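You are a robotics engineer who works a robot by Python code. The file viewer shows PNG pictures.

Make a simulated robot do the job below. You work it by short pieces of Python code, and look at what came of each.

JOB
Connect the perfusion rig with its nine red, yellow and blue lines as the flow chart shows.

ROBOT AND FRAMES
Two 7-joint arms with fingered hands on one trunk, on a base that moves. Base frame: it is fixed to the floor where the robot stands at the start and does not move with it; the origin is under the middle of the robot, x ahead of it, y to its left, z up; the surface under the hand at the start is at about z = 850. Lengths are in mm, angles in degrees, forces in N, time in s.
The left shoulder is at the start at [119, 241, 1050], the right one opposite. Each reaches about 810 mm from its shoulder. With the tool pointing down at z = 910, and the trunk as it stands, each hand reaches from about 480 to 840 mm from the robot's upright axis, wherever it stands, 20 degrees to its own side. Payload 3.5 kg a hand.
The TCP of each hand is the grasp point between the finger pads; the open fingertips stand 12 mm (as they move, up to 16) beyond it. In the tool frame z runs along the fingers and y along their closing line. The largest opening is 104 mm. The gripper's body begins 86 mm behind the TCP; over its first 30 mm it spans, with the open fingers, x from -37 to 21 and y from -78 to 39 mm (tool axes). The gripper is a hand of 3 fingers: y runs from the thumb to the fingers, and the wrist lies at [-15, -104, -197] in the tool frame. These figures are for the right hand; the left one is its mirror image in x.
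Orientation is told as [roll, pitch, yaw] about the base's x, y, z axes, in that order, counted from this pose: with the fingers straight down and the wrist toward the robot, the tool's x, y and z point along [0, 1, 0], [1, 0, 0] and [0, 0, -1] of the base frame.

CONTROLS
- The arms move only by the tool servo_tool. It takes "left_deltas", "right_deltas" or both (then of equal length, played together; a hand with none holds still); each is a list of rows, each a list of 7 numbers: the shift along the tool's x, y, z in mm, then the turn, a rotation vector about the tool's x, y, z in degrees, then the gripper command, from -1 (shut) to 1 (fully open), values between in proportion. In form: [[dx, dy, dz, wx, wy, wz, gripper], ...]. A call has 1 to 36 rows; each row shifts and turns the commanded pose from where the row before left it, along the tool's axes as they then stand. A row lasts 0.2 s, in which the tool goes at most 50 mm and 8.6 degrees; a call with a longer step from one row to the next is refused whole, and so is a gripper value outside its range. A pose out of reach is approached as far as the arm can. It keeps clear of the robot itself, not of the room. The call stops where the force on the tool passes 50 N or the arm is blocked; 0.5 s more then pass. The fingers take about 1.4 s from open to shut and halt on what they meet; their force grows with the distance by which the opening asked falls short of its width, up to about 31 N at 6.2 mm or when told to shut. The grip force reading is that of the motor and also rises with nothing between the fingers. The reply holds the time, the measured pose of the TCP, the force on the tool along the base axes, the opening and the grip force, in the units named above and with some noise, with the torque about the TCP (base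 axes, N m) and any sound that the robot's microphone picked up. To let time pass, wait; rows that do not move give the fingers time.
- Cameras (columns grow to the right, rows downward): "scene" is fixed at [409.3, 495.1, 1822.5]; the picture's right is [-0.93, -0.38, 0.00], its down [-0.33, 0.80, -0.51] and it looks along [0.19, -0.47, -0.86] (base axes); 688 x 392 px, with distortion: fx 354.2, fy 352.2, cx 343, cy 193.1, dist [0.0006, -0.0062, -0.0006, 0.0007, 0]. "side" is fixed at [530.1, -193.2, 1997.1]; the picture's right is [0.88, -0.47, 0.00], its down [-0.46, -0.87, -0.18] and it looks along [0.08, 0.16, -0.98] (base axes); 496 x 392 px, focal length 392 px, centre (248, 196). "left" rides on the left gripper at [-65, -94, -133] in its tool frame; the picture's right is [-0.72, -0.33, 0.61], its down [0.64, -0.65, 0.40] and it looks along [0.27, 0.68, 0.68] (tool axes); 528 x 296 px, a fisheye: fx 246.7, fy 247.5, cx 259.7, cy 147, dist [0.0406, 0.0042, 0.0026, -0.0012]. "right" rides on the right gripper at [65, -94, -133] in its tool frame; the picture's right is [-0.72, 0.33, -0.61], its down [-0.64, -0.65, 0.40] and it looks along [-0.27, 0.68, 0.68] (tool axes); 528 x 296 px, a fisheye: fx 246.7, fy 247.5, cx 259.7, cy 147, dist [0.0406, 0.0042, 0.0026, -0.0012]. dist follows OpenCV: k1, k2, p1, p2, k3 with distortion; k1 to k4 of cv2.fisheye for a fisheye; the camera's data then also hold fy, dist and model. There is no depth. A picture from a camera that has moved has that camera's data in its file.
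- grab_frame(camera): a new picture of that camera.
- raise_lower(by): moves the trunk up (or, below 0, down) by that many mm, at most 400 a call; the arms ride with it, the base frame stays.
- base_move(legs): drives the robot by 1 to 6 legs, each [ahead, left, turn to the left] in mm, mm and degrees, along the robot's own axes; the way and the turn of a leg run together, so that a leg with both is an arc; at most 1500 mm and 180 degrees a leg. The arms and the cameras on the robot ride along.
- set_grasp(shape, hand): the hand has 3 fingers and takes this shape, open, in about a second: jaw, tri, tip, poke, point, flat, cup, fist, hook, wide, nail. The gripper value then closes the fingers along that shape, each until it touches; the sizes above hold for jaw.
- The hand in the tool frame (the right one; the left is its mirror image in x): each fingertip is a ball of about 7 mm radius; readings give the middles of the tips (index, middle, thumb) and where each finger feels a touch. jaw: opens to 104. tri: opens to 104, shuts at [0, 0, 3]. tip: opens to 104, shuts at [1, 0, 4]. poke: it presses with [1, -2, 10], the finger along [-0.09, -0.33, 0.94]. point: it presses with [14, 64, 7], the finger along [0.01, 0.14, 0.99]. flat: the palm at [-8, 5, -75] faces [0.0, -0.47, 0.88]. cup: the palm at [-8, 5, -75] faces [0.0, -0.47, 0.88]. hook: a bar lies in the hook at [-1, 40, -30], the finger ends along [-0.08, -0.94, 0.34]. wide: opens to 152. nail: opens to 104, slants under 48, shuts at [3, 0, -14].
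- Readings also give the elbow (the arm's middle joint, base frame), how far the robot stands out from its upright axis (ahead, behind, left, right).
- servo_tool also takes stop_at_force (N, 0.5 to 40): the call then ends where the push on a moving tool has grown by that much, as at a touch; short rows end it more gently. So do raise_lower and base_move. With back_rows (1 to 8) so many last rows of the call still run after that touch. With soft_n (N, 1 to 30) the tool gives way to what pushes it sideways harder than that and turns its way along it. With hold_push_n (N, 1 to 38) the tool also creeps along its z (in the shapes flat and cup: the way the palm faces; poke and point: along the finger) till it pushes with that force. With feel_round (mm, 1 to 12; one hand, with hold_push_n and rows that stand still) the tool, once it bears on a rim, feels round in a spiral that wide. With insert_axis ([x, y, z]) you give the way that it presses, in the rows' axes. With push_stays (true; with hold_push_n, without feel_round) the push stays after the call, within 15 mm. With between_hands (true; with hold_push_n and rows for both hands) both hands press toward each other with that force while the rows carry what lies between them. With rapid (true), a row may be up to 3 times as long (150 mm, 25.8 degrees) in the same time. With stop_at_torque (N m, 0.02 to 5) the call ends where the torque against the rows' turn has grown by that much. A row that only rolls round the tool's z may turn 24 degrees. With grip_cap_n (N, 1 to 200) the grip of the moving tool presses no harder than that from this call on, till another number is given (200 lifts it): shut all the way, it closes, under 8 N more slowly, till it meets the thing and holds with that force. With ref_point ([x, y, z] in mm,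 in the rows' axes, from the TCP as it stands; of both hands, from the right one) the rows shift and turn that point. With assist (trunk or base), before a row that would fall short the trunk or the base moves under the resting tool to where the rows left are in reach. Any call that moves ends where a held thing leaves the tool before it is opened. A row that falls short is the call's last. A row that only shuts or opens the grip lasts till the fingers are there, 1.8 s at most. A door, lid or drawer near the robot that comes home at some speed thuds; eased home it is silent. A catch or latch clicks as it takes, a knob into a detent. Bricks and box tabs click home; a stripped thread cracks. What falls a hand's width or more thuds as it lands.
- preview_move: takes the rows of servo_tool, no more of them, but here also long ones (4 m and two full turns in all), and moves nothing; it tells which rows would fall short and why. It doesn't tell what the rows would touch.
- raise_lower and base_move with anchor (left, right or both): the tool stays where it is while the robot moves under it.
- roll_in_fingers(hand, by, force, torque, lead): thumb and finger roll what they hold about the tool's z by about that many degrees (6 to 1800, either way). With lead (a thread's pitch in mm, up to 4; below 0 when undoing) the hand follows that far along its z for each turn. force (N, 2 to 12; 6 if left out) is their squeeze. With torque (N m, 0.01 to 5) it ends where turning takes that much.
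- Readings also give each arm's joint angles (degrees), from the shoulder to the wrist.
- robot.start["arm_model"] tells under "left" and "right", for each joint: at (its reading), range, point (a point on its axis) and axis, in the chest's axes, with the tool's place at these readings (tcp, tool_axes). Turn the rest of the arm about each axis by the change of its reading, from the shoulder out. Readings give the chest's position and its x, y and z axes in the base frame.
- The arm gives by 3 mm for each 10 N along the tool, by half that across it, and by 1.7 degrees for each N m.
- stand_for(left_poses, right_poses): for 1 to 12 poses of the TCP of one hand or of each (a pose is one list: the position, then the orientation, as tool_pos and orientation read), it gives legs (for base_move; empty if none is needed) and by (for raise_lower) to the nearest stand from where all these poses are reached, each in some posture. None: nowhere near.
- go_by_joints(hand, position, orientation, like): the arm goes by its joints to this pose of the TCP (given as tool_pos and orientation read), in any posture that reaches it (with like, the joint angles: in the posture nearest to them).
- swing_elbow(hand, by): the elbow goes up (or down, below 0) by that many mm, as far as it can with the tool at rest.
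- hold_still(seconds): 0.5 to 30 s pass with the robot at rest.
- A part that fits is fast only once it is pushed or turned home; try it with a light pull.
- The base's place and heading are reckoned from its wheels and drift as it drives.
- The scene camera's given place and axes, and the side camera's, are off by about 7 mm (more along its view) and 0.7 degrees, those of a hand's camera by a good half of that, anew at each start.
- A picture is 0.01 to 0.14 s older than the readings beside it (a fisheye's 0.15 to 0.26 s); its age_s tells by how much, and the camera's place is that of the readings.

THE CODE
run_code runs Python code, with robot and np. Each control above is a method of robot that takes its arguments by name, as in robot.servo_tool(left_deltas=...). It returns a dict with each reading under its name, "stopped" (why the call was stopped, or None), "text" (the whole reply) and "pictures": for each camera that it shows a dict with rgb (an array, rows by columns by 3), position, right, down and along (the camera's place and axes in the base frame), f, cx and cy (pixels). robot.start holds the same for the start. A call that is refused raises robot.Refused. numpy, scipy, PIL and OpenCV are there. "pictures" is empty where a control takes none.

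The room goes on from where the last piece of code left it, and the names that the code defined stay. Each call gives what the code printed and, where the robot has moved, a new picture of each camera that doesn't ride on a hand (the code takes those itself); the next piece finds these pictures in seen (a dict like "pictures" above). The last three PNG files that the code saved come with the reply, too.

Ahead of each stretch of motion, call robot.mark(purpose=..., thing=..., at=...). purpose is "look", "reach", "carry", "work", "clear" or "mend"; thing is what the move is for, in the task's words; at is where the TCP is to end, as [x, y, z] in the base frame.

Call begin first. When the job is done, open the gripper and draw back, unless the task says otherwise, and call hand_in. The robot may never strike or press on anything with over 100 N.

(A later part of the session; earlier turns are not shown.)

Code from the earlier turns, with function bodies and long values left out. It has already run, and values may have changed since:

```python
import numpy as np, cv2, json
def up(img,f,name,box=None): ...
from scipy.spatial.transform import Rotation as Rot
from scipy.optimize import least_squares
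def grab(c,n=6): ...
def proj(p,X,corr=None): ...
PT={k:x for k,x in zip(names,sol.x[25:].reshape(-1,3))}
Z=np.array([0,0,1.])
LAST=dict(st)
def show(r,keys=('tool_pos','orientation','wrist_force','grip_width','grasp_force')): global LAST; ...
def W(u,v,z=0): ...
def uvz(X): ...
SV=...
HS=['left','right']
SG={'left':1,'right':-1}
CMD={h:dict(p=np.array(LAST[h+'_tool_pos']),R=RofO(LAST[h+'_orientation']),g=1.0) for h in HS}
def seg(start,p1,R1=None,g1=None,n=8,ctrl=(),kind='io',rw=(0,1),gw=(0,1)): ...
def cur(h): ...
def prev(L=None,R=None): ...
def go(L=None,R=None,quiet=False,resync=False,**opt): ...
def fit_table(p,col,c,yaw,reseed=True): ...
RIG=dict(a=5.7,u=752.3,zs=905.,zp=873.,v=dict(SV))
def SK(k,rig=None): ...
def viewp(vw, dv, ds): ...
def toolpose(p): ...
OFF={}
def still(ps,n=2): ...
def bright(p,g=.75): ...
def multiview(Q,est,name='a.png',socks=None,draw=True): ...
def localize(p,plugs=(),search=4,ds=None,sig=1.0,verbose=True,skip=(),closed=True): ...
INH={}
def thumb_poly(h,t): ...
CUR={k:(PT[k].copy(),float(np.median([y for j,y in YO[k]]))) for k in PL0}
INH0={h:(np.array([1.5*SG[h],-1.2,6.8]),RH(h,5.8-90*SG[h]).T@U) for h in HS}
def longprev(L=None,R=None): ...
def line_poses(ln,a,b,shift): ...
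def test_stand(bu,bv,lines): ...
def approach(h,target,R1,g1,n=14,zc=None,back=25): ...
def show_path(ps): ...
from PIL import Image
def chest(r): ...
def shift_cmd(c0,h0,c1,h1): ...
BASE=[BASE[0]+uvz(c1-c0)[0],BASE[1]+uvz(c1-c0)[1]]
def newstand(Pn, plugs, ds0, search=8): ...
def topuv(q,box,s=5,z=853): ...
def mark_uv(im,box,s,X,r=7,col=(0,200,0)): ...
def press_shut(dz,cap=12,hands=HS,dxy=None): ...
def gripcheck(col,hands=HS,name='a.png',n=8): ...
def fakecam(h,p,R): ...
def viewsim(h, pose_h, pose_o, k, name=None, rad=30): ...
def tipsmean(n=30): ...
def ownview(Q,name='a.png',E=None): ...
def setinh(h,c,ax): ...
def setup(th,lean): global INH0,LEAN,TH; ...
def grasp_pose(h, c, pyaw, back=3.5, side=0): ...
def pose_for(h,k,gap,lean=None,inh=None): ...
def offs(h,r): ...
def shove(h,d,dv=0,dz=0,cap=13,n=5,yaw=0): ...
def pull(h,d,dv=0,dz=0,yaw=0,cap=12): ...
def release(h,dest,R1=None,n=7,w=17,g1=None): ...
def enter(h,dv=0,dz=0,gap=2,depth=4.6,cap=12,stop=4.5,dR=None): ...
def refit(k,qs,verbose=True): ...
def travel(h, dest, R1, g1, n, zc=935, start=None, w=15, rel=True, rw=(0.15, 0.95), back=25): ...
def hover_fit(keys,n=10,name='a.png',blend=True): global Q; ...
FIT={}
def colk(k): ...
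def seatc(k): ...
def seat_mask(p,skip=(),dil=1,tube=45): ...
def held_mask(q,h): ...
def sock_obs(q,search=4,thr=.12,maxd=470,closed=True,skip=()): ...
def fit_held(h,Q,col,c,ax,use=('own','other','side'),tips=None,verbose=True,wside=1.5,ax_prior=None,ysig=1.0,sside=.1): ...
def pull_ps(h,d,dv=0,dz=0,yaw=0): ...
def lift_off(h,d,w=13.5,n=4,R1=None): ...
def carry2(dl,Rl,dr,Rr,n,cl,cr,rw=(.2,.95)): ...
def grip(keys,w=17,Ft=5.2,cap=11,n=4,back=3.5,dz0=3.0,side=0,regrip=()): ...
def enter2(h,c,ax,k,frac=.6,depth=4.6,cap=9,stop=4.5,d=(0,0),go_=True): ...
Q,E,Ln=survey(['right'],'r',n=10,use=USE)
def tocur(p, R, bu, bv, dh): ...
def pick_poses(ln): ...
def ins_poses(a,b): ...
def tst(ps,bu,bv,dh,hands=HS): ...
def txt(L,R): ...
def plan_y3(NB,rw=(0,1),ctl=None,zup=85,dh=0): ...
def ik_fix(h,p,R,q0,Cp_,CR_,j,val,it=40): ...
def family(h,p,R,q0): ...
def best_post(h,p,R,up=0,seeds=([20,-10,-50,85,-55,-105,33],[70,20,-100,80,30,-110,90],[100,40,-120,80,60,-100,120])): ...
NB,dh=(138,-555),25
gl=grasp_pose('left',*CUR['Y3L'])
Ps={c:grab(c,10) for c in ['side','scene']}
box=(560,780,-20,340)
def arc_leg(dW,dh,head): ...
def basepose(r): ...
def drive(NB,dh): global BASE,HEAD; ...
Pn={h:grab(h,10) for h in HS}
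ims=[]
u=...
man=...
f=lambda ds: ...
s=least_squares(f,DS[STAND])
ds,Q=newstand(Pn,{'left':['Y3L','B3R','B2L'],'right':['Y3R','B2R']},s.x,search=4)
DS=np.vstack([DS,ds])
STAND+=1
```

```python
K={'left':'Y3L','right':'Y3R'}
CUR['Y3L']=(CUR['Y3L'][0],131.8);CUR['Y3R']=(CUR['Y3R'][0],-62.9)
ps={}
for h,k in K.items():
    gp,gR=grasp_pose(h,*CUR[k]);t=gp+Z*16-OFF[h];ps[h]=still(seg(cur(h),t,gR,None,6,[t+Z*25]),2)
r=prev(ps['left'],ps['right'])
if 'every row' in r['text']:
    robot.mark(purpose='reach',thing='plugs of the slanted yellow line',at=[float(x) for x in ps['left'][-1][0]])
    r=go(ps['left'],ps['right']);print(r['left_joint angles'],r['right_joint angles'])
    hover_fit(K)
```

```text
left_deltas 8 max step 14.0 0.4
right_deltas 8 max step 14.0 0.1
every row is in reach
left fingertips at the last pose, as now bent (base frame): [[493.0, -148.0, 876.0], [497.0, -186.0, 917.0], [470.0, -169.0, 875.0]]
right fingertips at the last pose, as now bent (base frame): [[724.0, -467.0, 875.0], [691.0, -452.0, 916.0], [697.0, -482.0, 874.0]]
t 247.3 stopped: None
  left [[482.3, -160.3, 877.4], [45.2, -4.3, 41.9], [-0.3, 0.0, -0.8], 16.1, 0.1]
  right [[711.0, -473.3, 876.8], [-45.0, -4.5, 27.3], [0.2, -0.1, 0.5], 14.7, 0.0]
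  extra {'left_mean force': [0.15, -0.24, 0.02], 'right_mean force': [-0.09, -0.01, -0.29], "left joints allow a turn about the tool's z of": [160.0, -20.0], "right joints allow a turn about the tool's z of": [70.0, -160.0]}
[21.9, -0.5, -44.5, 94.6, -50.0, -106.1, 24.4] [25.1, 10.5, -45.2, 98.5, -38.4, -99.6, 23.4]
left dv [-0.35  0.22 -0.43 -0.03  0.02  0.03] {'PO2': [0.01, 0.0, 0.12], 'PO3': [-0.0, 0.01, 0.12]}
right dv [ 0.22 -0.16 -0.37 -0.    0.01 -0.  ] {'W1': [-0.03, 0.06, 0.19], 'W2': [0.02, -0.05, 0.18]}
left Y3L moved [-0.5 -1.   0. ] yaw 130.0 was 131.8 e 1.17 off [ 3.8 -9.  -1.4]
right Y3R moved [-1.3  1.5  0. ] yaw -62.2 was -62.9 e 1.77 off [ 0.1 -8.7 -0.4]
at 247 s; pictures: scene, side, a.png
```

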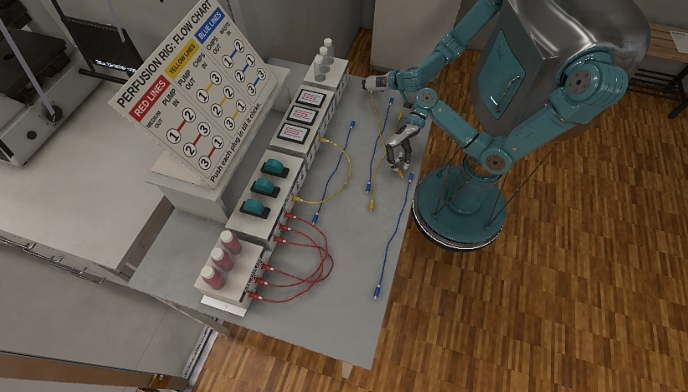

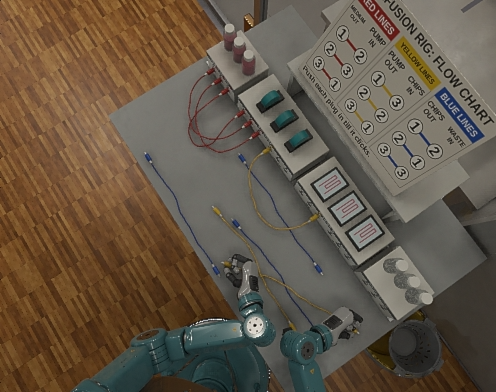

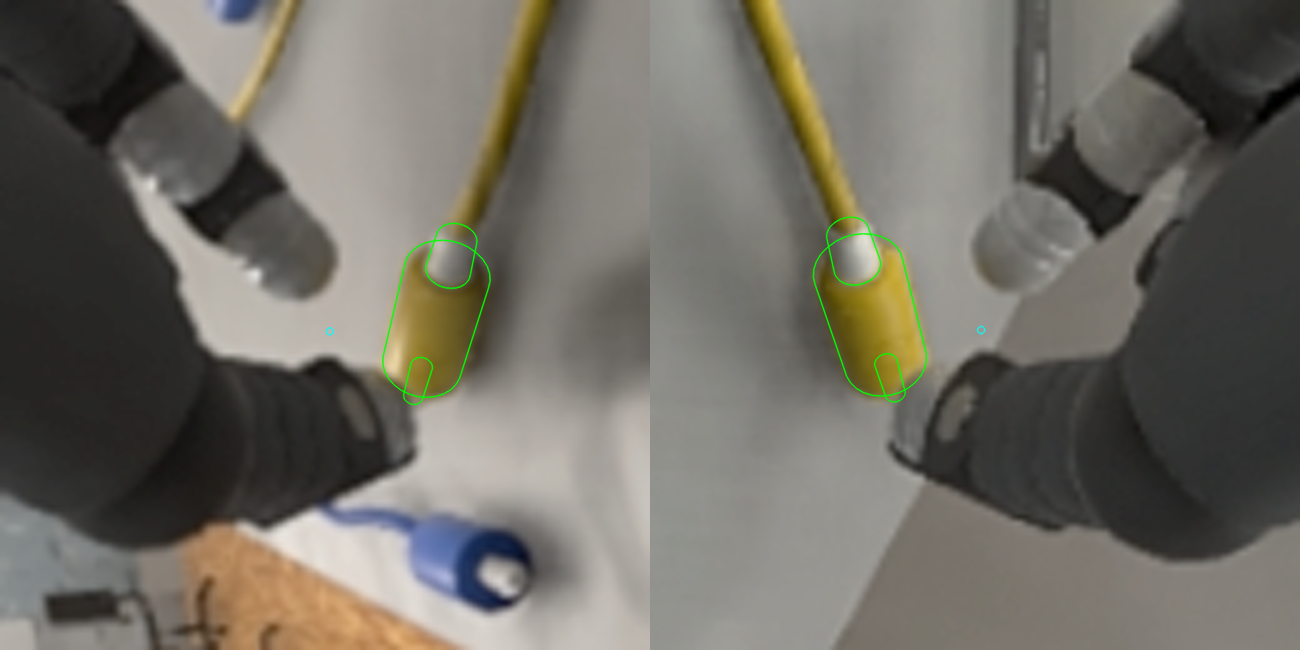

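```python
for h,k in K.items(): CUR[k]=(.65*FIT[k][0]+.35*CUR[k][0],.5*(FIT[k][1]+CUR[k][1]))
robot.mark(purpose='reach',thing='plugs of the slanted yellow line',at=[float(x) for x in CUR['Y3L'][0]-OFF['left']])
r=grip(K,dz0=3.0,Ft=5.0,cap=12)
Q={h:localize(grab(h,10))['q'] for h in HS};ownview(Q)
```

```text
left press 6.03 [None, None, [0.0, -19.4, 12.4]] [[-0.1, 15.4, 4.2], [8.1, -4.1, -47.7], [2.1, -15.8, 2.6]]
right press 5.39 [None, None, [0.6, -18.9, 12.0]] [[1.0, 14.3, 4.0], [-8.7, -4.3, -47.1], [-1.4, -16.0, 2.9]]
t 250.6 None
left F [-0.12, 0.26, 5.03] [[-1.5, 10.4, 3.4], [7.7, -2.5, -54.4], [2.1, -11.9, 3.2]]
left index [-0.1 -3.9  2.6] 2.2 thumb [-1.1  5.   1.3] 1.3 sep 22.6 w 5.9 N 12.1
right F [-0.17, 0.43, 4.45] [[1.6, 8.9, 4.5], [-9.4, -2.9, -52.4], [-2.0, -12.5, 3.1]]
right index [ 0.6 -2.1  1.2] 1.4 thumb [0.6 5.8 0.4] 0.2 sep 21.7 w 5.3 N 12.2
left dv [ 0.96 -0.77 -0.78 -0.06  0.03 -0.09] {'PO2': [0.04, 0.01, 0.12], 'PO3': [-0.02, -0.04, 0.12]}
right dv [-0.1  -0.81 -0.71 -0.01  0.03 -0.03] {'W1': [-0.05, -0.0, 0.17], 'W2': [0.14, 0.1, 0.33]}
at 251 s; pictures: scene, side, a.png
```

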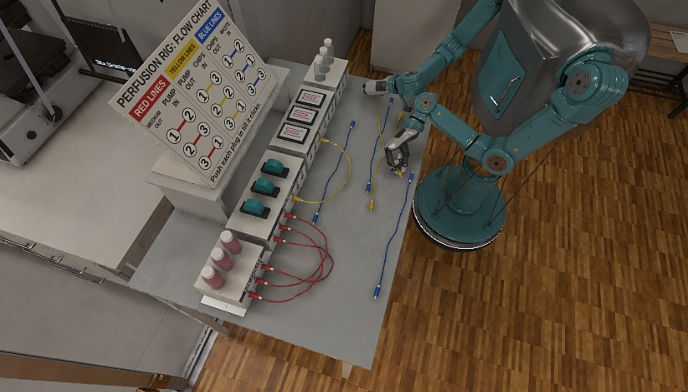

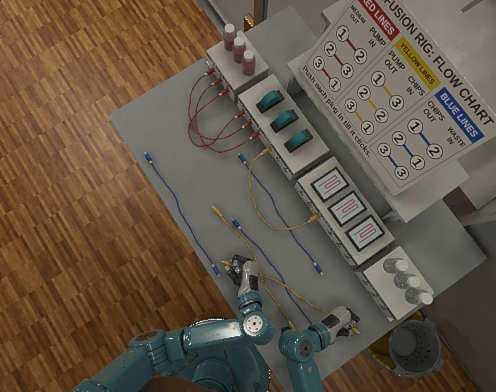

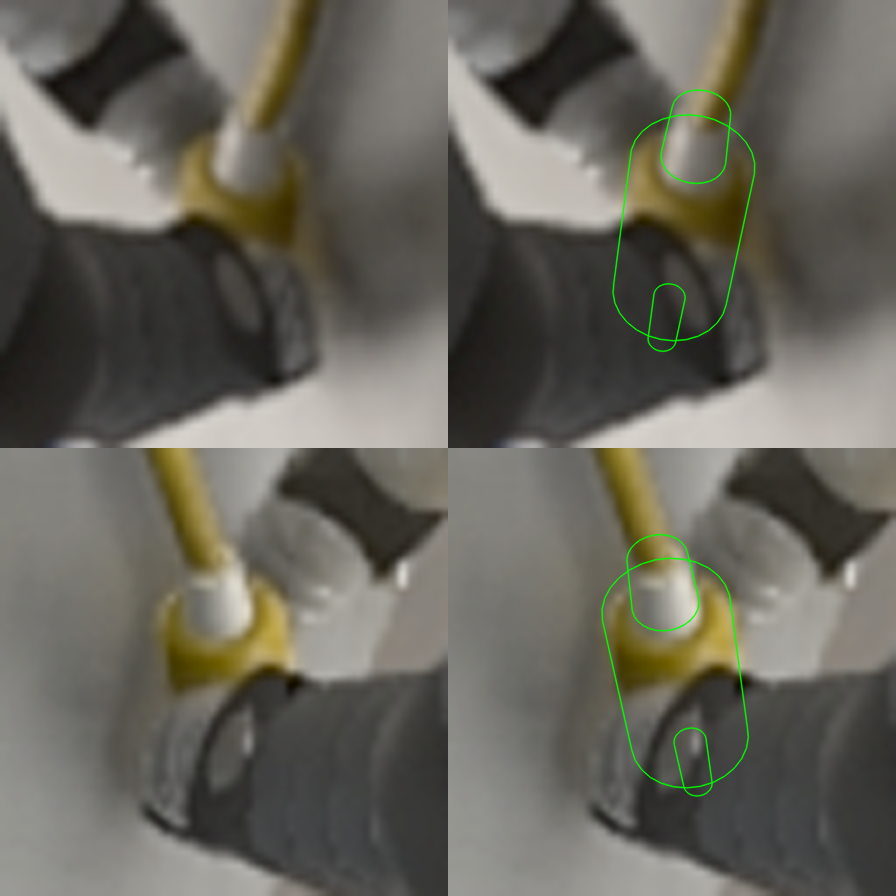

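```python
def Rz(a): return Rot.from_euler('z',a,degrees=True).as_matrix()
pL,RL,_=cur('left');pR,RR,_=cur('right');e=(pL-pR);e[2]=0;e/=np.linalg.norm(e)
ps={}
for h,(p0,R0_) in (('left',(pL,RL)),('right',(pR,RR))):
    t=p0+Z*98-e*SG[h]*16
    ps[h]=still(seg(cur(h),t,Rz(-18*SG[h])@R0_,None,9,[p0+Z*25-e*SG[h]*5],'io',(.3,1)),2)
print(SG);r=prev(ps['left'],ps['right'])
if 'every row' in r['text']:
    robot.mark(purpose='carry',thing='yellow line for PUMP OUT 2 and CHIPS IN 2',at=[float(x) for x in ps['left'][-1][0]])
    r=go(ps['left'],ps['right'],grip_cap_n=12)
    for h in HS: offs(h,r)
    Q={h:localize(grab(h,10))['q'] for h in HS};ownview(Q)
```

```text
{'left': 1, 'right': -1}
left_deltas 11 max step 15.5 3.7
right_deltas 11 max step 15.5 3.7
every row is in reach
left fingertips at the last pose, as now bent (base frame): [[503.0, -166.0, 954.0], [500.0, -205.0, 1000.0], [482.0, -174.0, 955.0]]
right fingertips at the last pose, as now bent (base frame): [[708.0, -453.0, 954.0], [672.0, -442.0, 1000.0], [694.0, -469.0, 955.0]]
t 252.9 stopped: None
  left [[494.7, -172.2, 957.0], [45.0, -4.5, 22.8], [0.2, 0.1, 0.1], 5.9, 5.2]
  right [[699.2, -459.1, 957.1], [-44.9, -4.7, 45.6], [0.4, -0.4, -0.7], 3.0, 5.6]
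  extra {'left_mean force': [-0.11, 0.43, -0.13], 'left_touch': [[-2.3, 5.4, 5.0], None, [-0.7, -6.3, 4.7]], 'right_mean force': [-0.39, 0.6, 0.36], 'right_touch': [[1.5, 5.5, 6.1], None, [0.9, -8.0, 6.3]], "left joints allow a turn about the tool's z of": [50.0, -60.0], "right joints allow a turn about the tool's z of": [80.0, -240.0]}
left index [-0.8 -5.   1.6] 2.1 thumb [-0.9  5.8  1.4] 1.2 sep 22.6 w 5.9 N 5.2
right index [ 0.7 -3.5  1.3] 1.7 thumb [1.8 4.8 3.8] 3.6 sep 22.0 w 3.0 N 5.6
left dv [ 0.74 -0.76  0.42  0.   -0.04 -0.07] {'CI1': [0.0, -0.01, 0.12], 'CI2': [-0.01, -0.01, 0.12]}
right dv [ 0.39 -0.91  0.31  0.   -0.02 -0.04] {'CO2': [0.12, -0.21, 0.29], 'CO3': [-0.02, 0.08, 0.15], 'W1': [0.01, -0.0, 0.13], 'W3': [-0.0, -0.0, 0.14]}
at 253 s; pictures: scene, side, a.png
```

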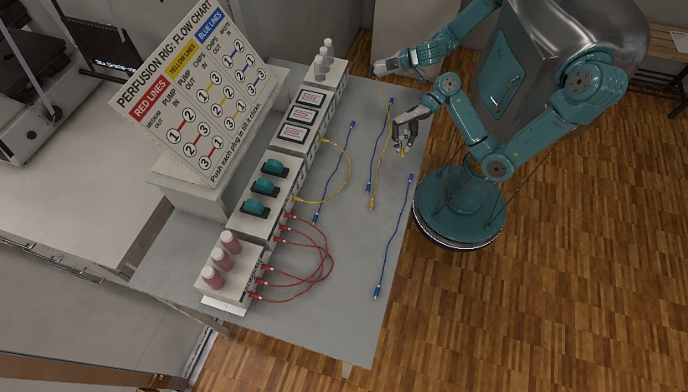

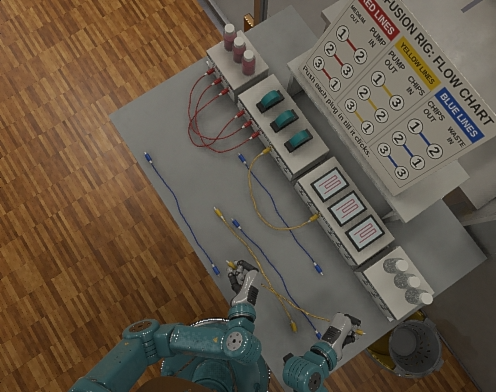

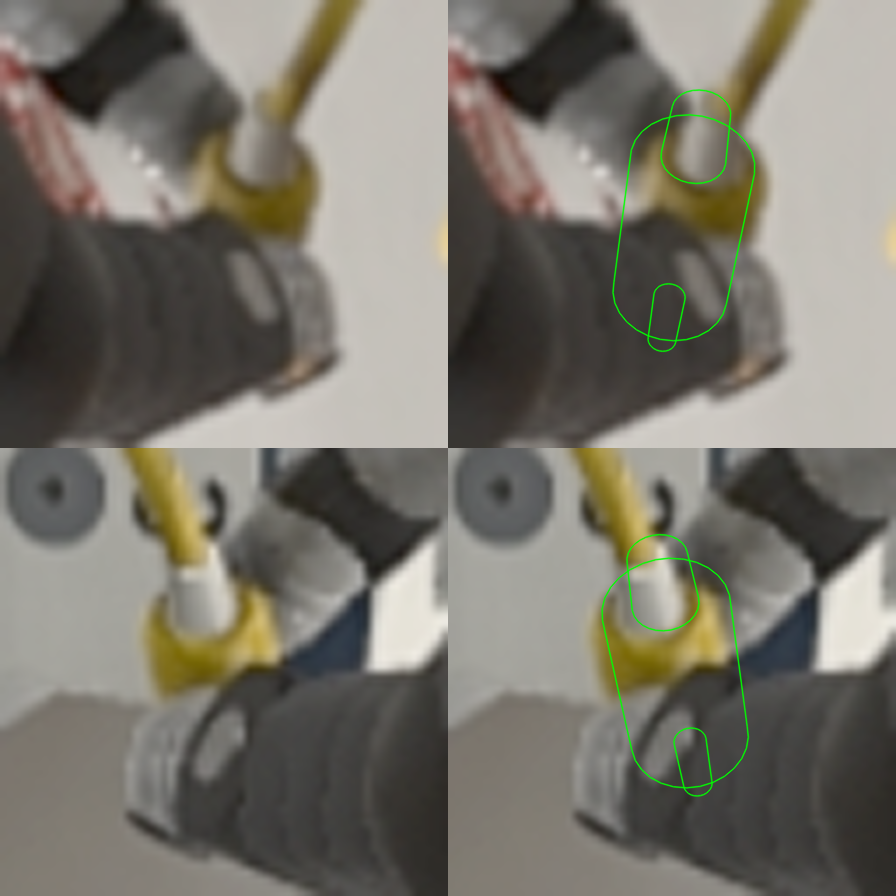

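```python
def held(col,hands=HS,use=('own','side','scene'),n=12,name='a.png'):
    global Q,E
    Pn={c:grab(c,n) for c in ['left','right','side','scene']};Q={h:localize(Pn[h],verbose=False)['q'] for h in HS};Q['side']=Pn['side'];Q['scene']=Pn['scene'];E={}
    for h in hands:
        o,R=toolpose(Q[h]);ct,at=INH[h];E[h]=fit_held(h,Q,col,o+R@ct,R@at,use)
        print('    axis in tool',np.degrees(R.T@E[h][1]-INH0[h][1]).round(1))
    multiview(Q,E,name)
NOM={'left':(np.array([1.8,-.8,7.5]),INH0['left'][1].copy()),'right':(np.array([-2.2,-1.1,7.0]),INH0['right'][1].copy())}
INH={h:NOM[h] for h in HS}
held('y')
```

```text
left in tool [0.5 0.  7.8] yaw 107.4 pitch -0.1 tips above axis 2.3 along -3.9 e 0.63 ['own', 'side', 'scene'] shifts [ 0.55  0.99  0.11 -0.17 -0.04 -0.5 ]
    axis in tool [ 0.1 -1.1 -0.1]
right in tool [-1.6 -0.   8.6] yaw -51.5 pitch -0.3 tips above axis 2.3 along -4.6 e 1.07 ['own', 'side', 'scene'] shifts [-0.49  0.46  0.1   0.04 -0.15 -0.3 ]
    axis in tool [ 0.2 -0.5  0.2]
at 253 s; pictures: a.png
```

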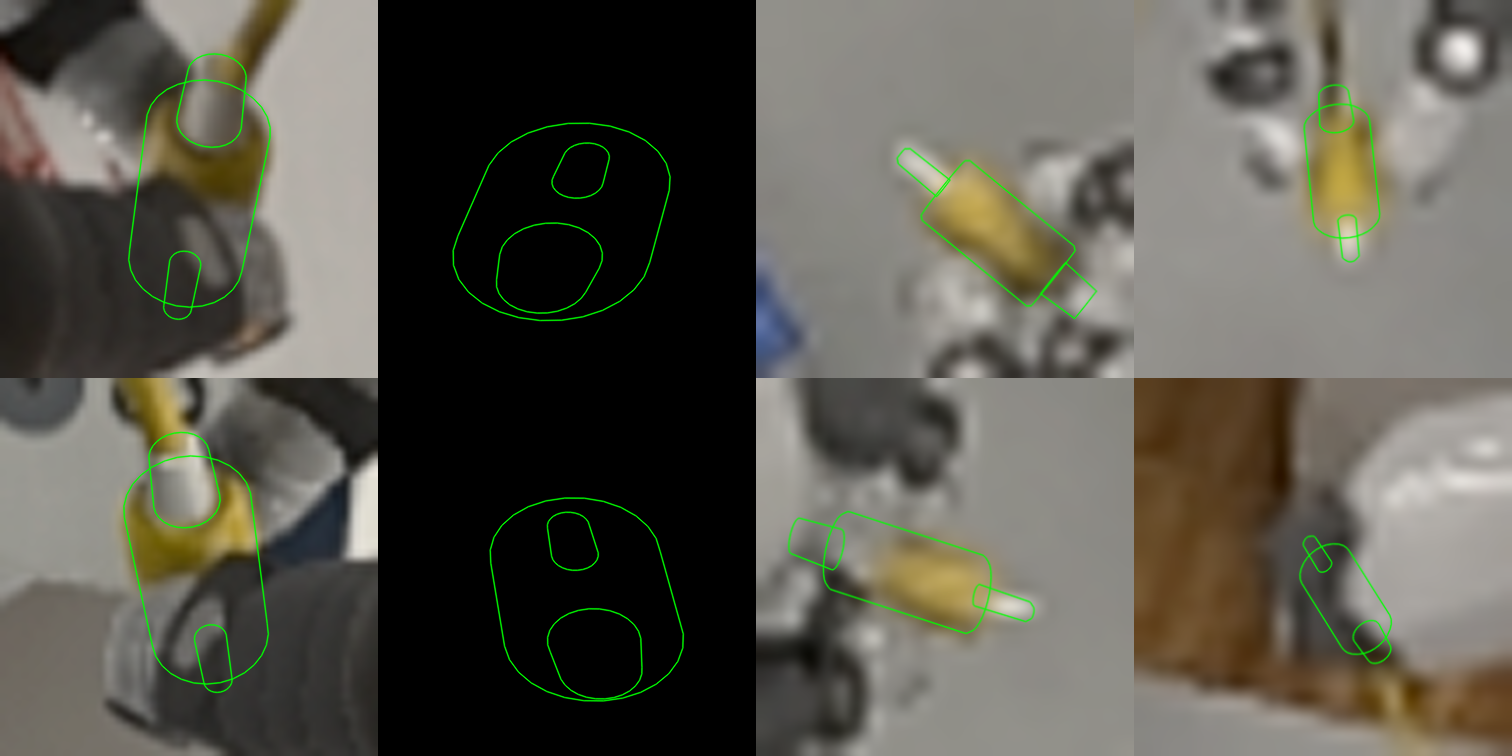

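```python
for h in HS: setinh(h,*E[h])
TG={'left':'PO2','right':'CI2'}
NB,dh=(141,-297),-25.1
ps={}
for h in HS:
    p1,R1=tocur(*pose_for(h,TG[h],8),*NB,dh);a=seg(cur(h),p1,R1,None,20);p2,R2=tocur(*pose_for(h,TG[h],-24),*NB,dh);ps[h]=a+seg(a[-1],p2,Rz(-6*SG[h])@R2,None,3)
s=txt(ps['left'],ps['right']);print(s)
if s=='ok':
    robot.mark(purpose='carry',thing='yellow line for PUMP OUT 2 and CHIPS IN 2',at=[float(x) for x in W(590,-130,957)])
    r=drive(NB,dh)
    for h in HS: offs(h,r)
    Pn={h:grab(h,10) for h in HS}
    def showproj(Pn,ds,name='a.png'):
        ims=[]
        for h in HS:
            q=viewp(dict(p=Pn[h]),np.zeros(6),ds);im=cv2.resize(bright(q)['rgb'],None,fx=2.5,fy=2.5,interpolation=cv2.INTER_CUBIC)
            for k in LOOSE:
                u=proj(q,CUR[k][0]);cv2.circle(im,tuple(((u+.5)*2.5).astype(int).tolist()),4,(0,255,0),1)
            for k in RIG['v']:
                u=proj(q,SK(k));cv2.circle(im,tuple(((u+.5)*2.5).astype(int).tolist()),4,(0,255,255),1)
            ims.append(im)
        Image.fromarray(np.vstack(ims)).save(name)
    LOOSE=['Y2L','Y2R','B2L','B2R','B1L','B1R','B3R','B3L']
    showproj(Pn,DS[STAND])
```

```text
ok
leg [ 59.2 250.3 -25.1]
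t 255.4 stopped: None
  left [[595.0, -81.4, 957.4], [45.0, -4.6, -2.1], [0.0, -0.4, -0.2], 3.9, 5.6]
  right [[660.0, -428.0, 957.1], [-44.9, -4.7, 21.0], [0.6, 0.1, -0.2], 3.8, 5.4]
  extra {'left_touch': [[-2.7, 4.5, 4.3], None, [-0.4, -6.7, 5.0]], 'right_touch': [[2.6, 5.2, 5.5], None, [-0.4, -8.2, 5.3]]}
base [ 139.4 -297.9] 5.79 [169.1, -277.5, 5.8] {'left': array([-1.5,  0.1, -0.3]), 'right': array([-0.7,  0.4,  0.8])}
left index [-1.7 -5.7 -0.7] 1.2 thumb [-2.1  5.1  1.4] 2.1 sep 22.2 w 3.9 N 5.6
right index [ 0.8 -4.5  0.7] 1.4 thumb [1.3 5.2 1.7] 1.7 sep 23.4 w 3.8 N 5.4
at 256 s; pictures: scene, side, a.png
```

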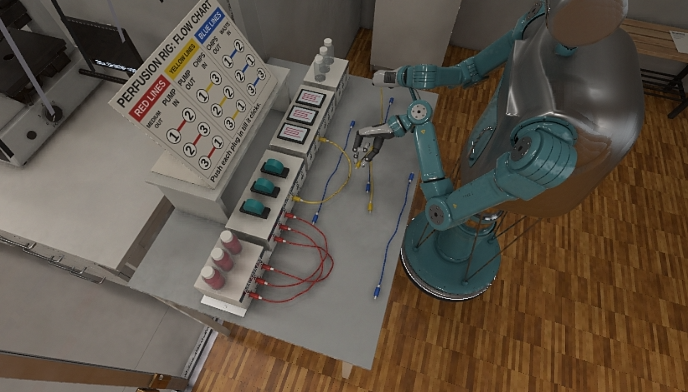

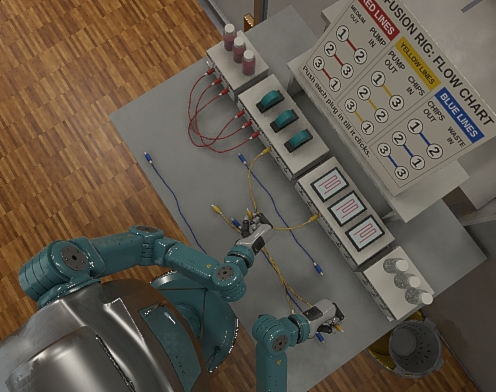

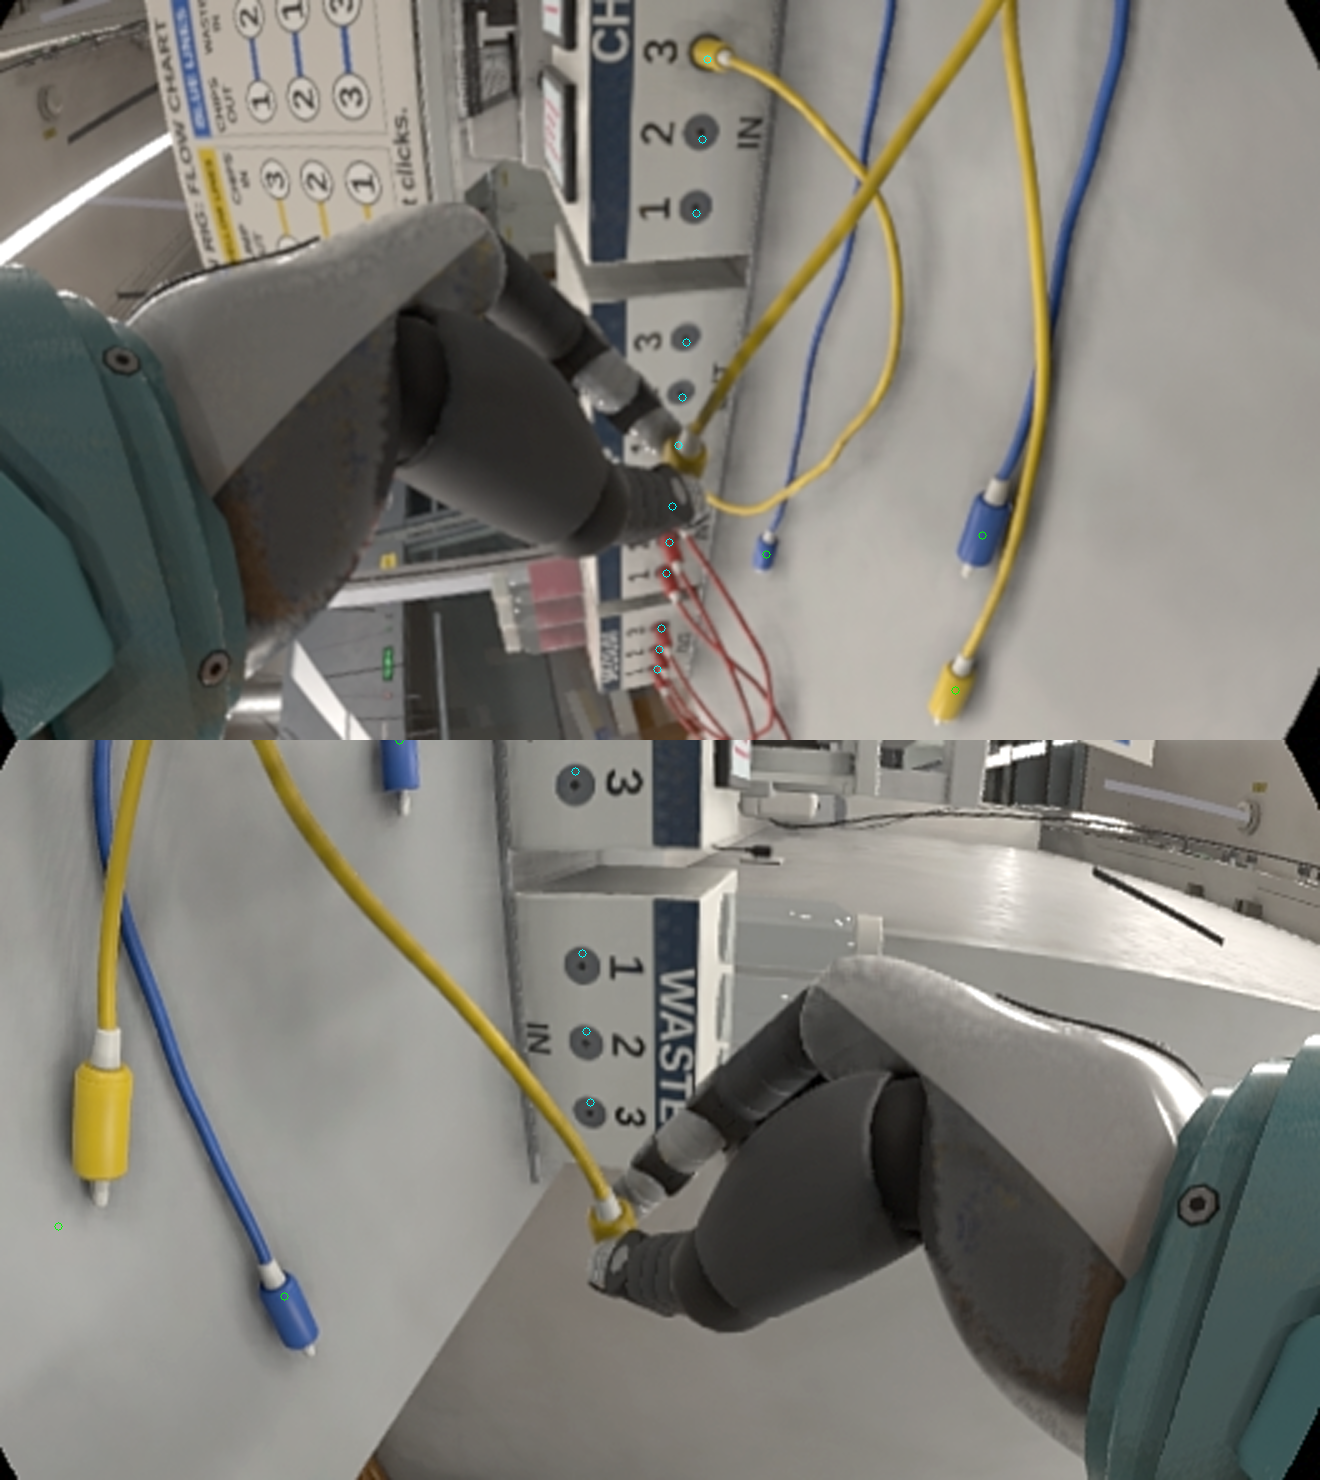

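```python
ds,Q=newstand(Pn,{'left':['B2L'],'right':['B2R']},DS[STAND]+[0,5,0],search=7)
Ps={c:grab(c,16) for c in ['side','scene']}
box=(470,720,-580,-20)
ims=[topuv(Ps[c],box,2.7,870) for c in ['side','scene']]
Image.fromarray(np.vstack(ims)).save('a.png')
u=proj(Ps['scene'],W(570,-310,870));up(bright(Ps['scene'])['rgb'],9,'b.png',(int(u[0]-50),int(u[1]-65),int(u[0]+50),int(u[1]+75)))
u=proj(Ps['side'],W(570,-310,870));up(bright(Ps['side'])['rgb'],9,'c.png',(int(u[0]-70),int(u[1]-75),int(u[0]+70),int(u[1]+75)))
```

```text
left dv [ 0.02 -1.13 -1.19 -0.01 -0.   -0.01] {'PO2': [0.13, 0.02, 0.25], 'PO3': [0.09, -0.02, 0.25], 'CI1': [-0.05, -0.01, 0.12], 'CI2': [-0.08, 0.0, 0.12], 'SCI3': [0.78, 0.02, 0.3]}
left B2L [0.8 0.3 0. ] 2.2 1.99
right dv [-0.1   1.11  0.34 -0.02 -0.    0.01] {'CO3': [-0.03, -0.01, 0.17], 'W1': [0.0, 0.03, 0.14], 'W2': [0.02, -0.02, 0.14]}
right B2R [-0.2  0.5  0. ] -0.2 1.22
Traceback (most recent call last):
  File "code187", line 1, in <module>
    ds,Q=newstand(Pn,{'left':['B2L'],'right':['B2R']},DS[STAND]+[0,5,0],search=7)
         ~~~~~~~~^^^^^^^^^^^^^^^^^^^^^^^^^^^^^^^^^^^^^^^^^^^^^^^^^^^^^^^^^^^^^^^^
  File "code82", line 15, in newstand
    s=least_squares(F,np.r_[ds0,np.zeros(12)],loss='soft_l1',f_scale=2);print('ds',s.x[:3].round(2),'dv',s.x[3:].round(2),'rms',np.sqrt((s.fun**2).mean()).round(2))
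  File "code82", line 13, in F
    for k,(u,s) in obs[h].items(): r.append((proj(q,SK(k) if k in SV else CUR[k][0])-u)/s)
                                                                          ~~~^^^
KeyError: 'SCI3'
at 256 s; pictures: none, as the robot has not moved
```

```python
def LM(k): return SK(k) if k in SV else (CUR[k][0] if k in CUR else PT[k])
def newstand(Pn,plugs,ds0,search=8):
    obs={}
    for h in HS:
        vw=localize(Pn[h],[],search=search,ds=ds0,sig=3.0);o=dict(vw['obs'])
        for k in plugs.get(h,()):
            f=fit_table(vw['q'],k[0].lower(),*CUR[k],reseed=False);o[k]=(proj(vw['q'],f[0]),.6);print(h,k,uvz(f[0]-CUR[k][0]).round(1),round(f[1]-CUR[k][1],1),round(f[2],2))
        obs[h]=o
    def F(x):
        r=[(x[:3]-ds0)/[4,4,.3]]
        for i,h in enumerate(HS):
            dv=x[3+6*i:9+6*i];q=viewp(dict(p=Pn[h]),dv,x[:3]);r.append(dv/[.8,.8,.8,.08,.08,.08])
            for k,(u,s) in obs[h].items(): r.append((proj(q,LM(k))-u)/s)
        return np.concatenate(r)
    s=least_squares(F,np.r_[ds0,np.zeros(12)],loss='soft_l1',f_scale=2);print('ds',s.x[:3].round(2),'dv',s.x[3:].round(2),'rms',np.sqrt((s.fun**2).mean()).round(2))
    return s.x[:3],{h:viewp(dict(p=Pn[h]),s.x[3+6*i:9+6*i],s.x[:3]) for i,h in enumerate(HS)}
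ds,Q=newstand(Pn,{'right':['B2R']},DS[STAND]+[0,5,0],search=7)
DS=np.vstack([DS,ds]);STAND+=1
for h in HS: OFF[h]=toolpose(Q[h])[0]-CMD[h]['p'];print(h,OFF[h].round(1))
Ps={c:grab(c,16) for c in ['side','scene']}
box=(470,720,-580,-20)
ims=[topuv(Ps[c],box,2.7,870) for c in ['side','scene']]
Image.fromarray(np.vstack(ims)).save('a.png')
u=proj(Ps['scene'],W(570,-310,870));up(bright(Ps['scene'])['rgb'],9,'b.png',(int(u[0]-50),int(u[1]-65),int(u[0]+50),int(u[1]+75)))
up(bright(Pn['left'])['rgb'],7,'c.png',(340,0,480,120))
```

```text
left dv [ 0.02 -1.13 -1.19 -0.01 -0.   -0.01] {'PO2': [0.13, 0.02, 0.25], 'PO3': [0.09, -0.02, 0.25], 'CI1': [-0.05, -0.01, 0.12], 'CI2': [-0.08, 0.0, 0.12], 'SCI3': [0.78, 0.02, 0.3]}
right dv [-0.1   1.11  0.34 -0.02 -0.    0.01] {'CO3': [-0.03, -0.01, 0.17], 'W1': [0.0, 0.03, 0.14], 'W2': [0.02, -0.02, 0.14]}
right B2R [-0.2  0.5  0. ] -0.2 1.22
ds [ 6.13  1.99 -0.54] dv [ 0.11 -0.89 -0.95 -0.03  0.03 -0.05 -0.12  0.86  0.33  0.   -0.    0.05] rms 0.64
left [ 5.  -4.4 -1.3]
right [ 0.6 -3.6 -0.1]
at 256 s; pictures: a.png, b.png, c.png
```

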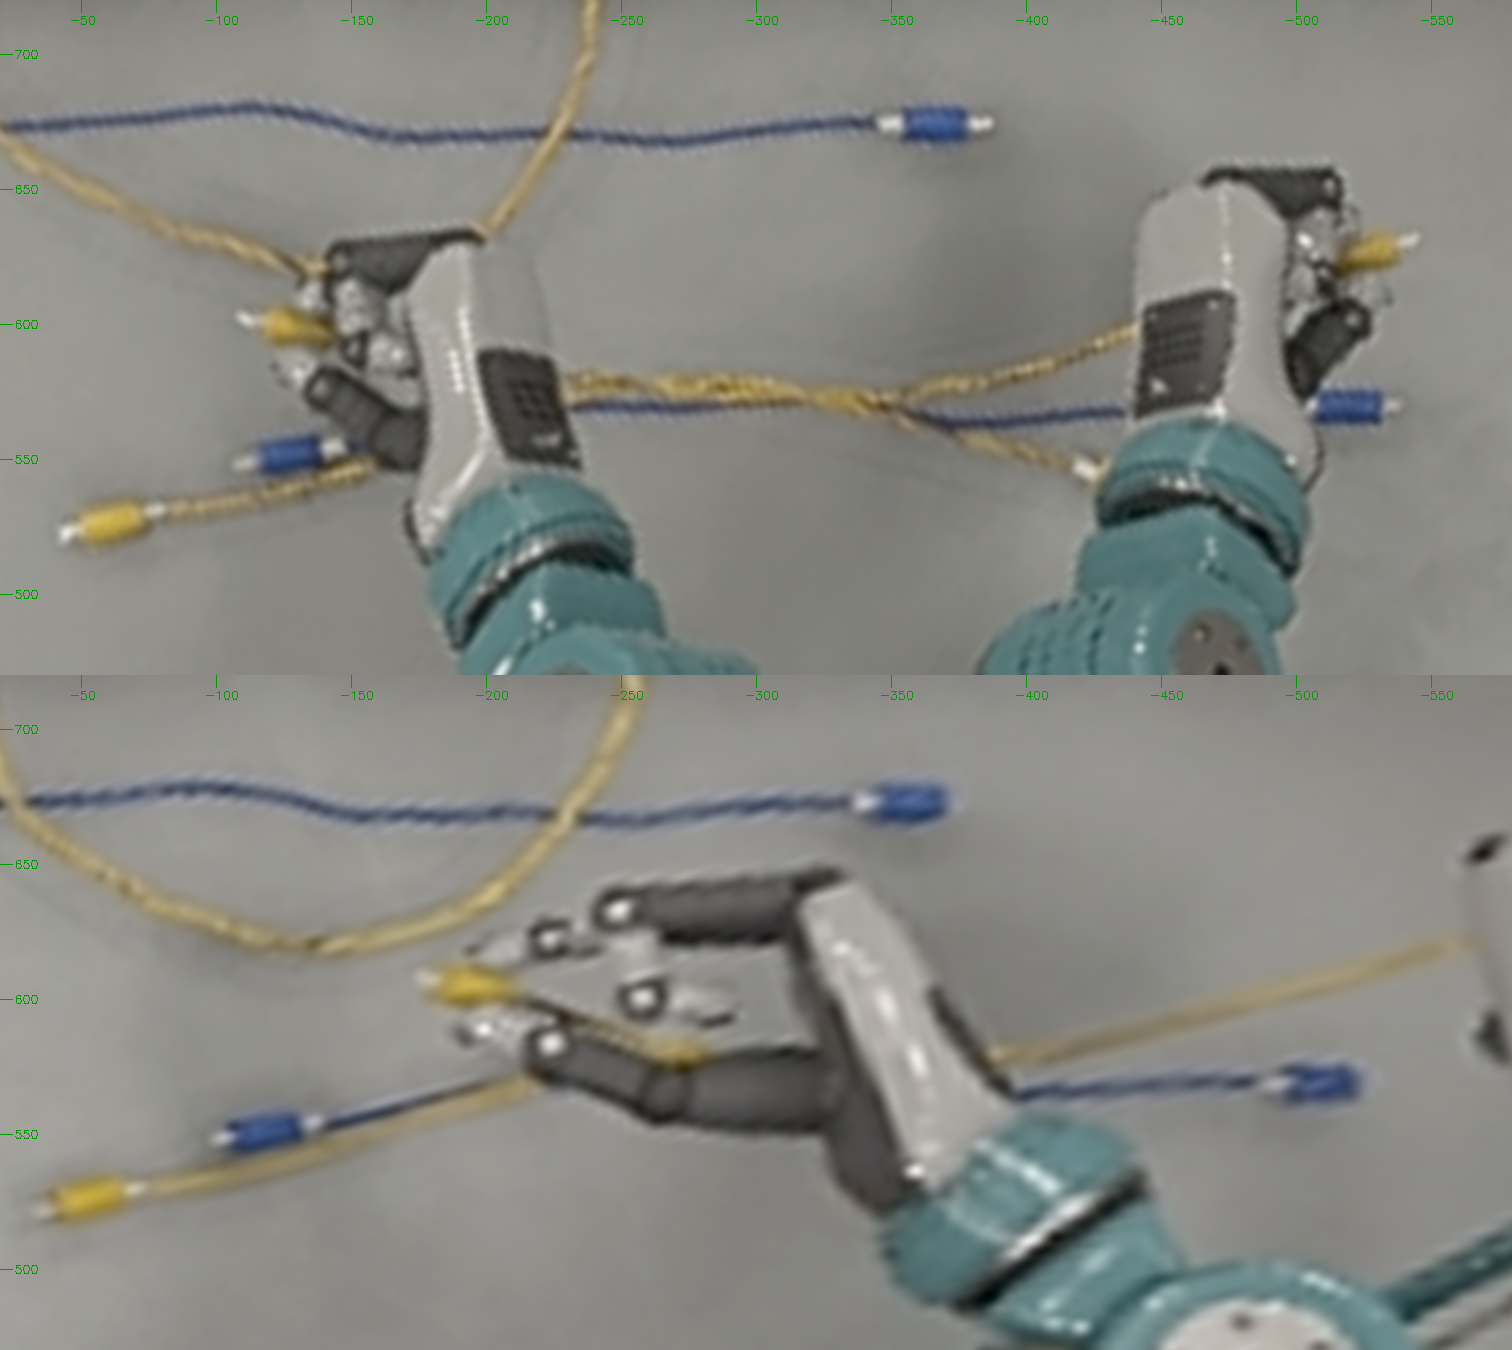

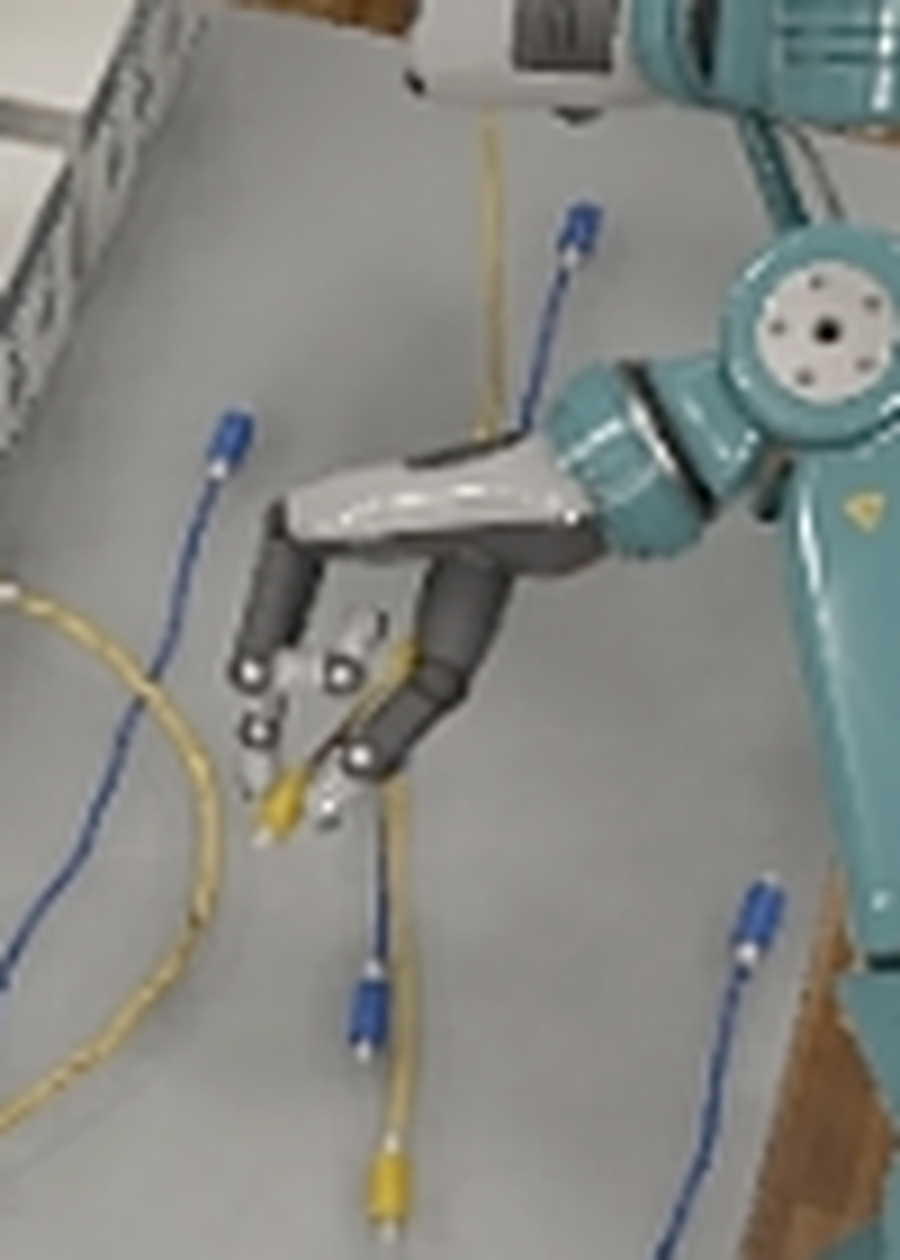

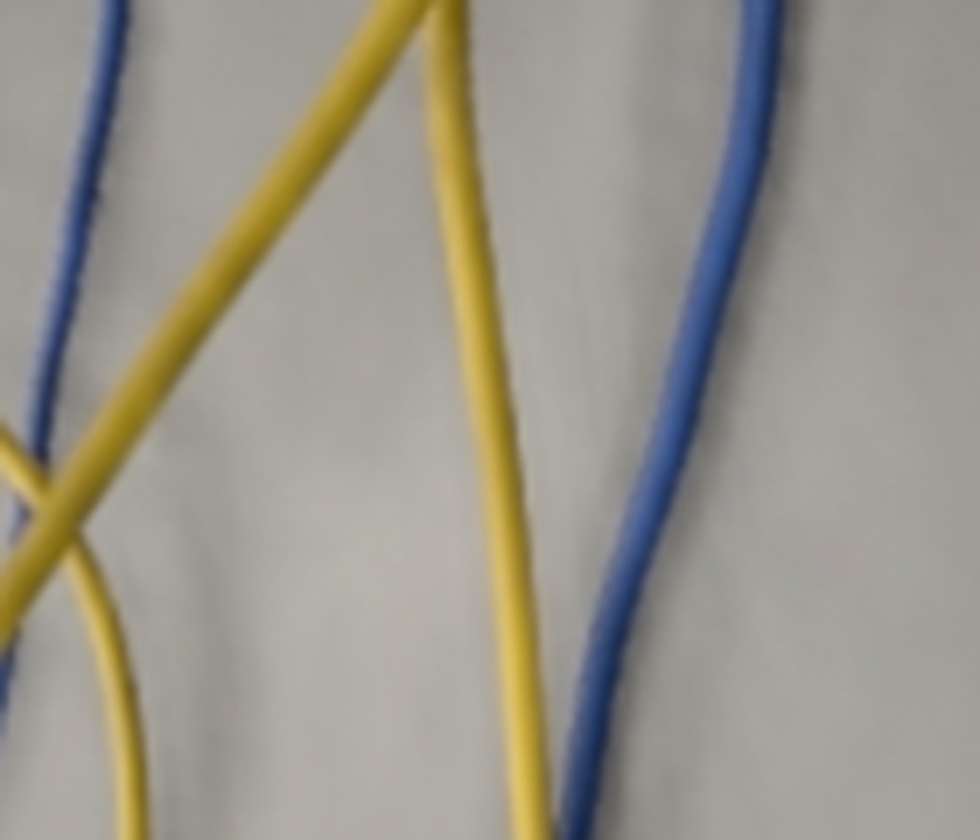

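```python
DN={'left':(W(505,-122,RIG['zp']),99),'right':(W(612,-492,RIG['zp']),-70)}
ps={}
for h in HS:
    gp,gR=grasp_pose(h,*DN[h],back=4.2);t=gp-OFF[h]-Z*0.3;p0=cur(h)[0]
    c1=t.copy();c1[2]=p0[2]-8;c2=t+Z*35
    ps[h]=still(seg(cur(h),t,gR,None,12,[c1,c2],'io',(0,.7)),1)
    show_path(ps[h])
print([int(np.linalg.norm(a[0]-b[0])) for a,b in zip(ps['left'],ps['right'])])
print(txt(ps['left'],ps['right']))
ex={}
for h,k in (('left','Y2L'),('right','Y2R')):
    gp,gR=grasp_pose(h,*CUR[k]);t=gp-OFF[h]
    ex[h]=ps[h]+seg(ps[h][-1],t,gR,None,8,[ps[h][-1][0]+Z*45,t+Z*45])+[(t+Z*20,gR,0),(t+Z*50,gR,0)]
print(txt(ex['left'],ex['right']))
for dy in (8,16):
    print(dy,txt(ps['left']+seg(ps['left'][-1],ps['left'][-1][0]+Z*20,Rz(dy)@ps['left'][-1][1],None,3),ps['right']))
```

```text
[[573, -139, 956, -1], [559, -136, 953, 0], [544, -133, 948, 1], [531, -130, 941, 2], [520, -127, 931, 4], [512, -126, 920, 6], [506, -124, 908, 8], [503, -124, 895, 9], [502, -124, 884, 9], [501, -123, 875, 9], [501, -123, 867, 9], [501, -123, 862, 9], [501, -123, 862, 9]]
[[613, -492, 955, 20], [613, -490, 952, 20], [612, -488, 947, 20], [612, -486, 939, 20], [611, -485, 930, 20], [611, -484, 918, 20], [611, -483, 906, 20], [611, -482, 894, 20], [611, -482, 883, 20], [611, -482, 873, 20], [611, -482, 866, 20], [611, -482, 860, 20], [611, -482, 860, 20]]
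[354, 357, 361, 365, 368, 371, 373, 374, 374, 375, 375, 375, 375]
ok
ok
8 ok
16 ok
at 256 s; pictures: scene, side
```

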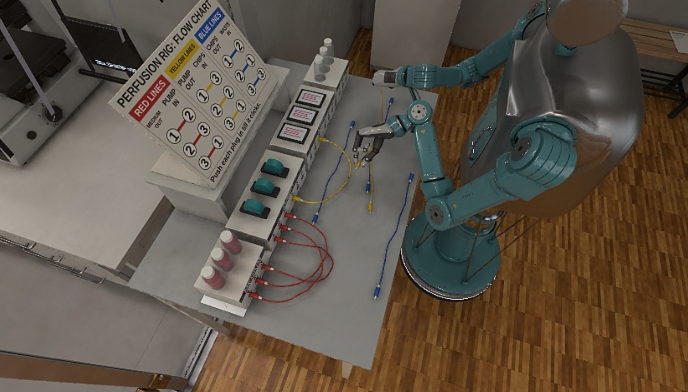

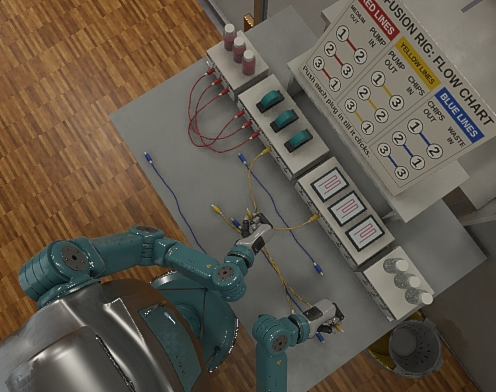

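```python
DN={'left':(W(503,-120,RIG['zp']),104),'right':(W(612,-492,RIG['zp']),-70)}
ps={}
for h in HS:
    gp,gR=grasp_pose(h,*DN[h],back=4.2);t=gp-OFF[h]-Z*0.0;p0=cur(h)[0]
    c1=t.copy();c1[2]=p0[2]-8;c2=t+Z*35
    ps[h]=still(seg(cur(h),t,gR,None,12,[c1,c2],'io',(0,.7)),2)
s=txt(ps['left'],ps['right']);print(s)
if s=='ok':
    robot.mark(purpose='mend',thing='yellow line caught under the other yellow line',at=[float(x) for x in ps['left'][-1][0]])
    r=go(ps['left'],ps['right'],grip_cap_n=12)
    Ps={c:grab(c,12) for c in ['side','scene']};Pn={h:grab(h,8) for h in HS}
    box=(440,690,-580,-20)
    Image.fromarray(np.vstack([topuv(Ps[c],box,2.7,855) for c in ['side','scene']])).save('b.png')
    showproj(Pn,DS[STAND])
```

```text
ok
t 259.4 stopped: None
  left [[509.0, -69.9, 861.4], [44.9, -4.9, 13.8], [-0.1, 0.2, 4.0], 4.8, 11.8]
  right [[656.0, -416.3, 860.8], [-44.8, -4.7, 20.4], [0.2, 0.3, 2.4], 4.4, 9.1]
  extra {'left_mean force': [0.09, 0.49, 3.1], 'left_touch': [[-2.3, 4.8, 4.7], None, [0.2, -6.5, 5.5]], 'right_mean force': [0.35, -0.14, 2.09], 'right_touch': [[1.2, 5.1, 5.0], None, [-0.6, -8.0, 5.5]], "left joints allow a turn about the tool's z of": [70.0, -20.0], "right joints allow a turn about the tool's z of": [70.0, -190.0]}
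at 259 s; pictures: scene, side, b.png, a.png
```

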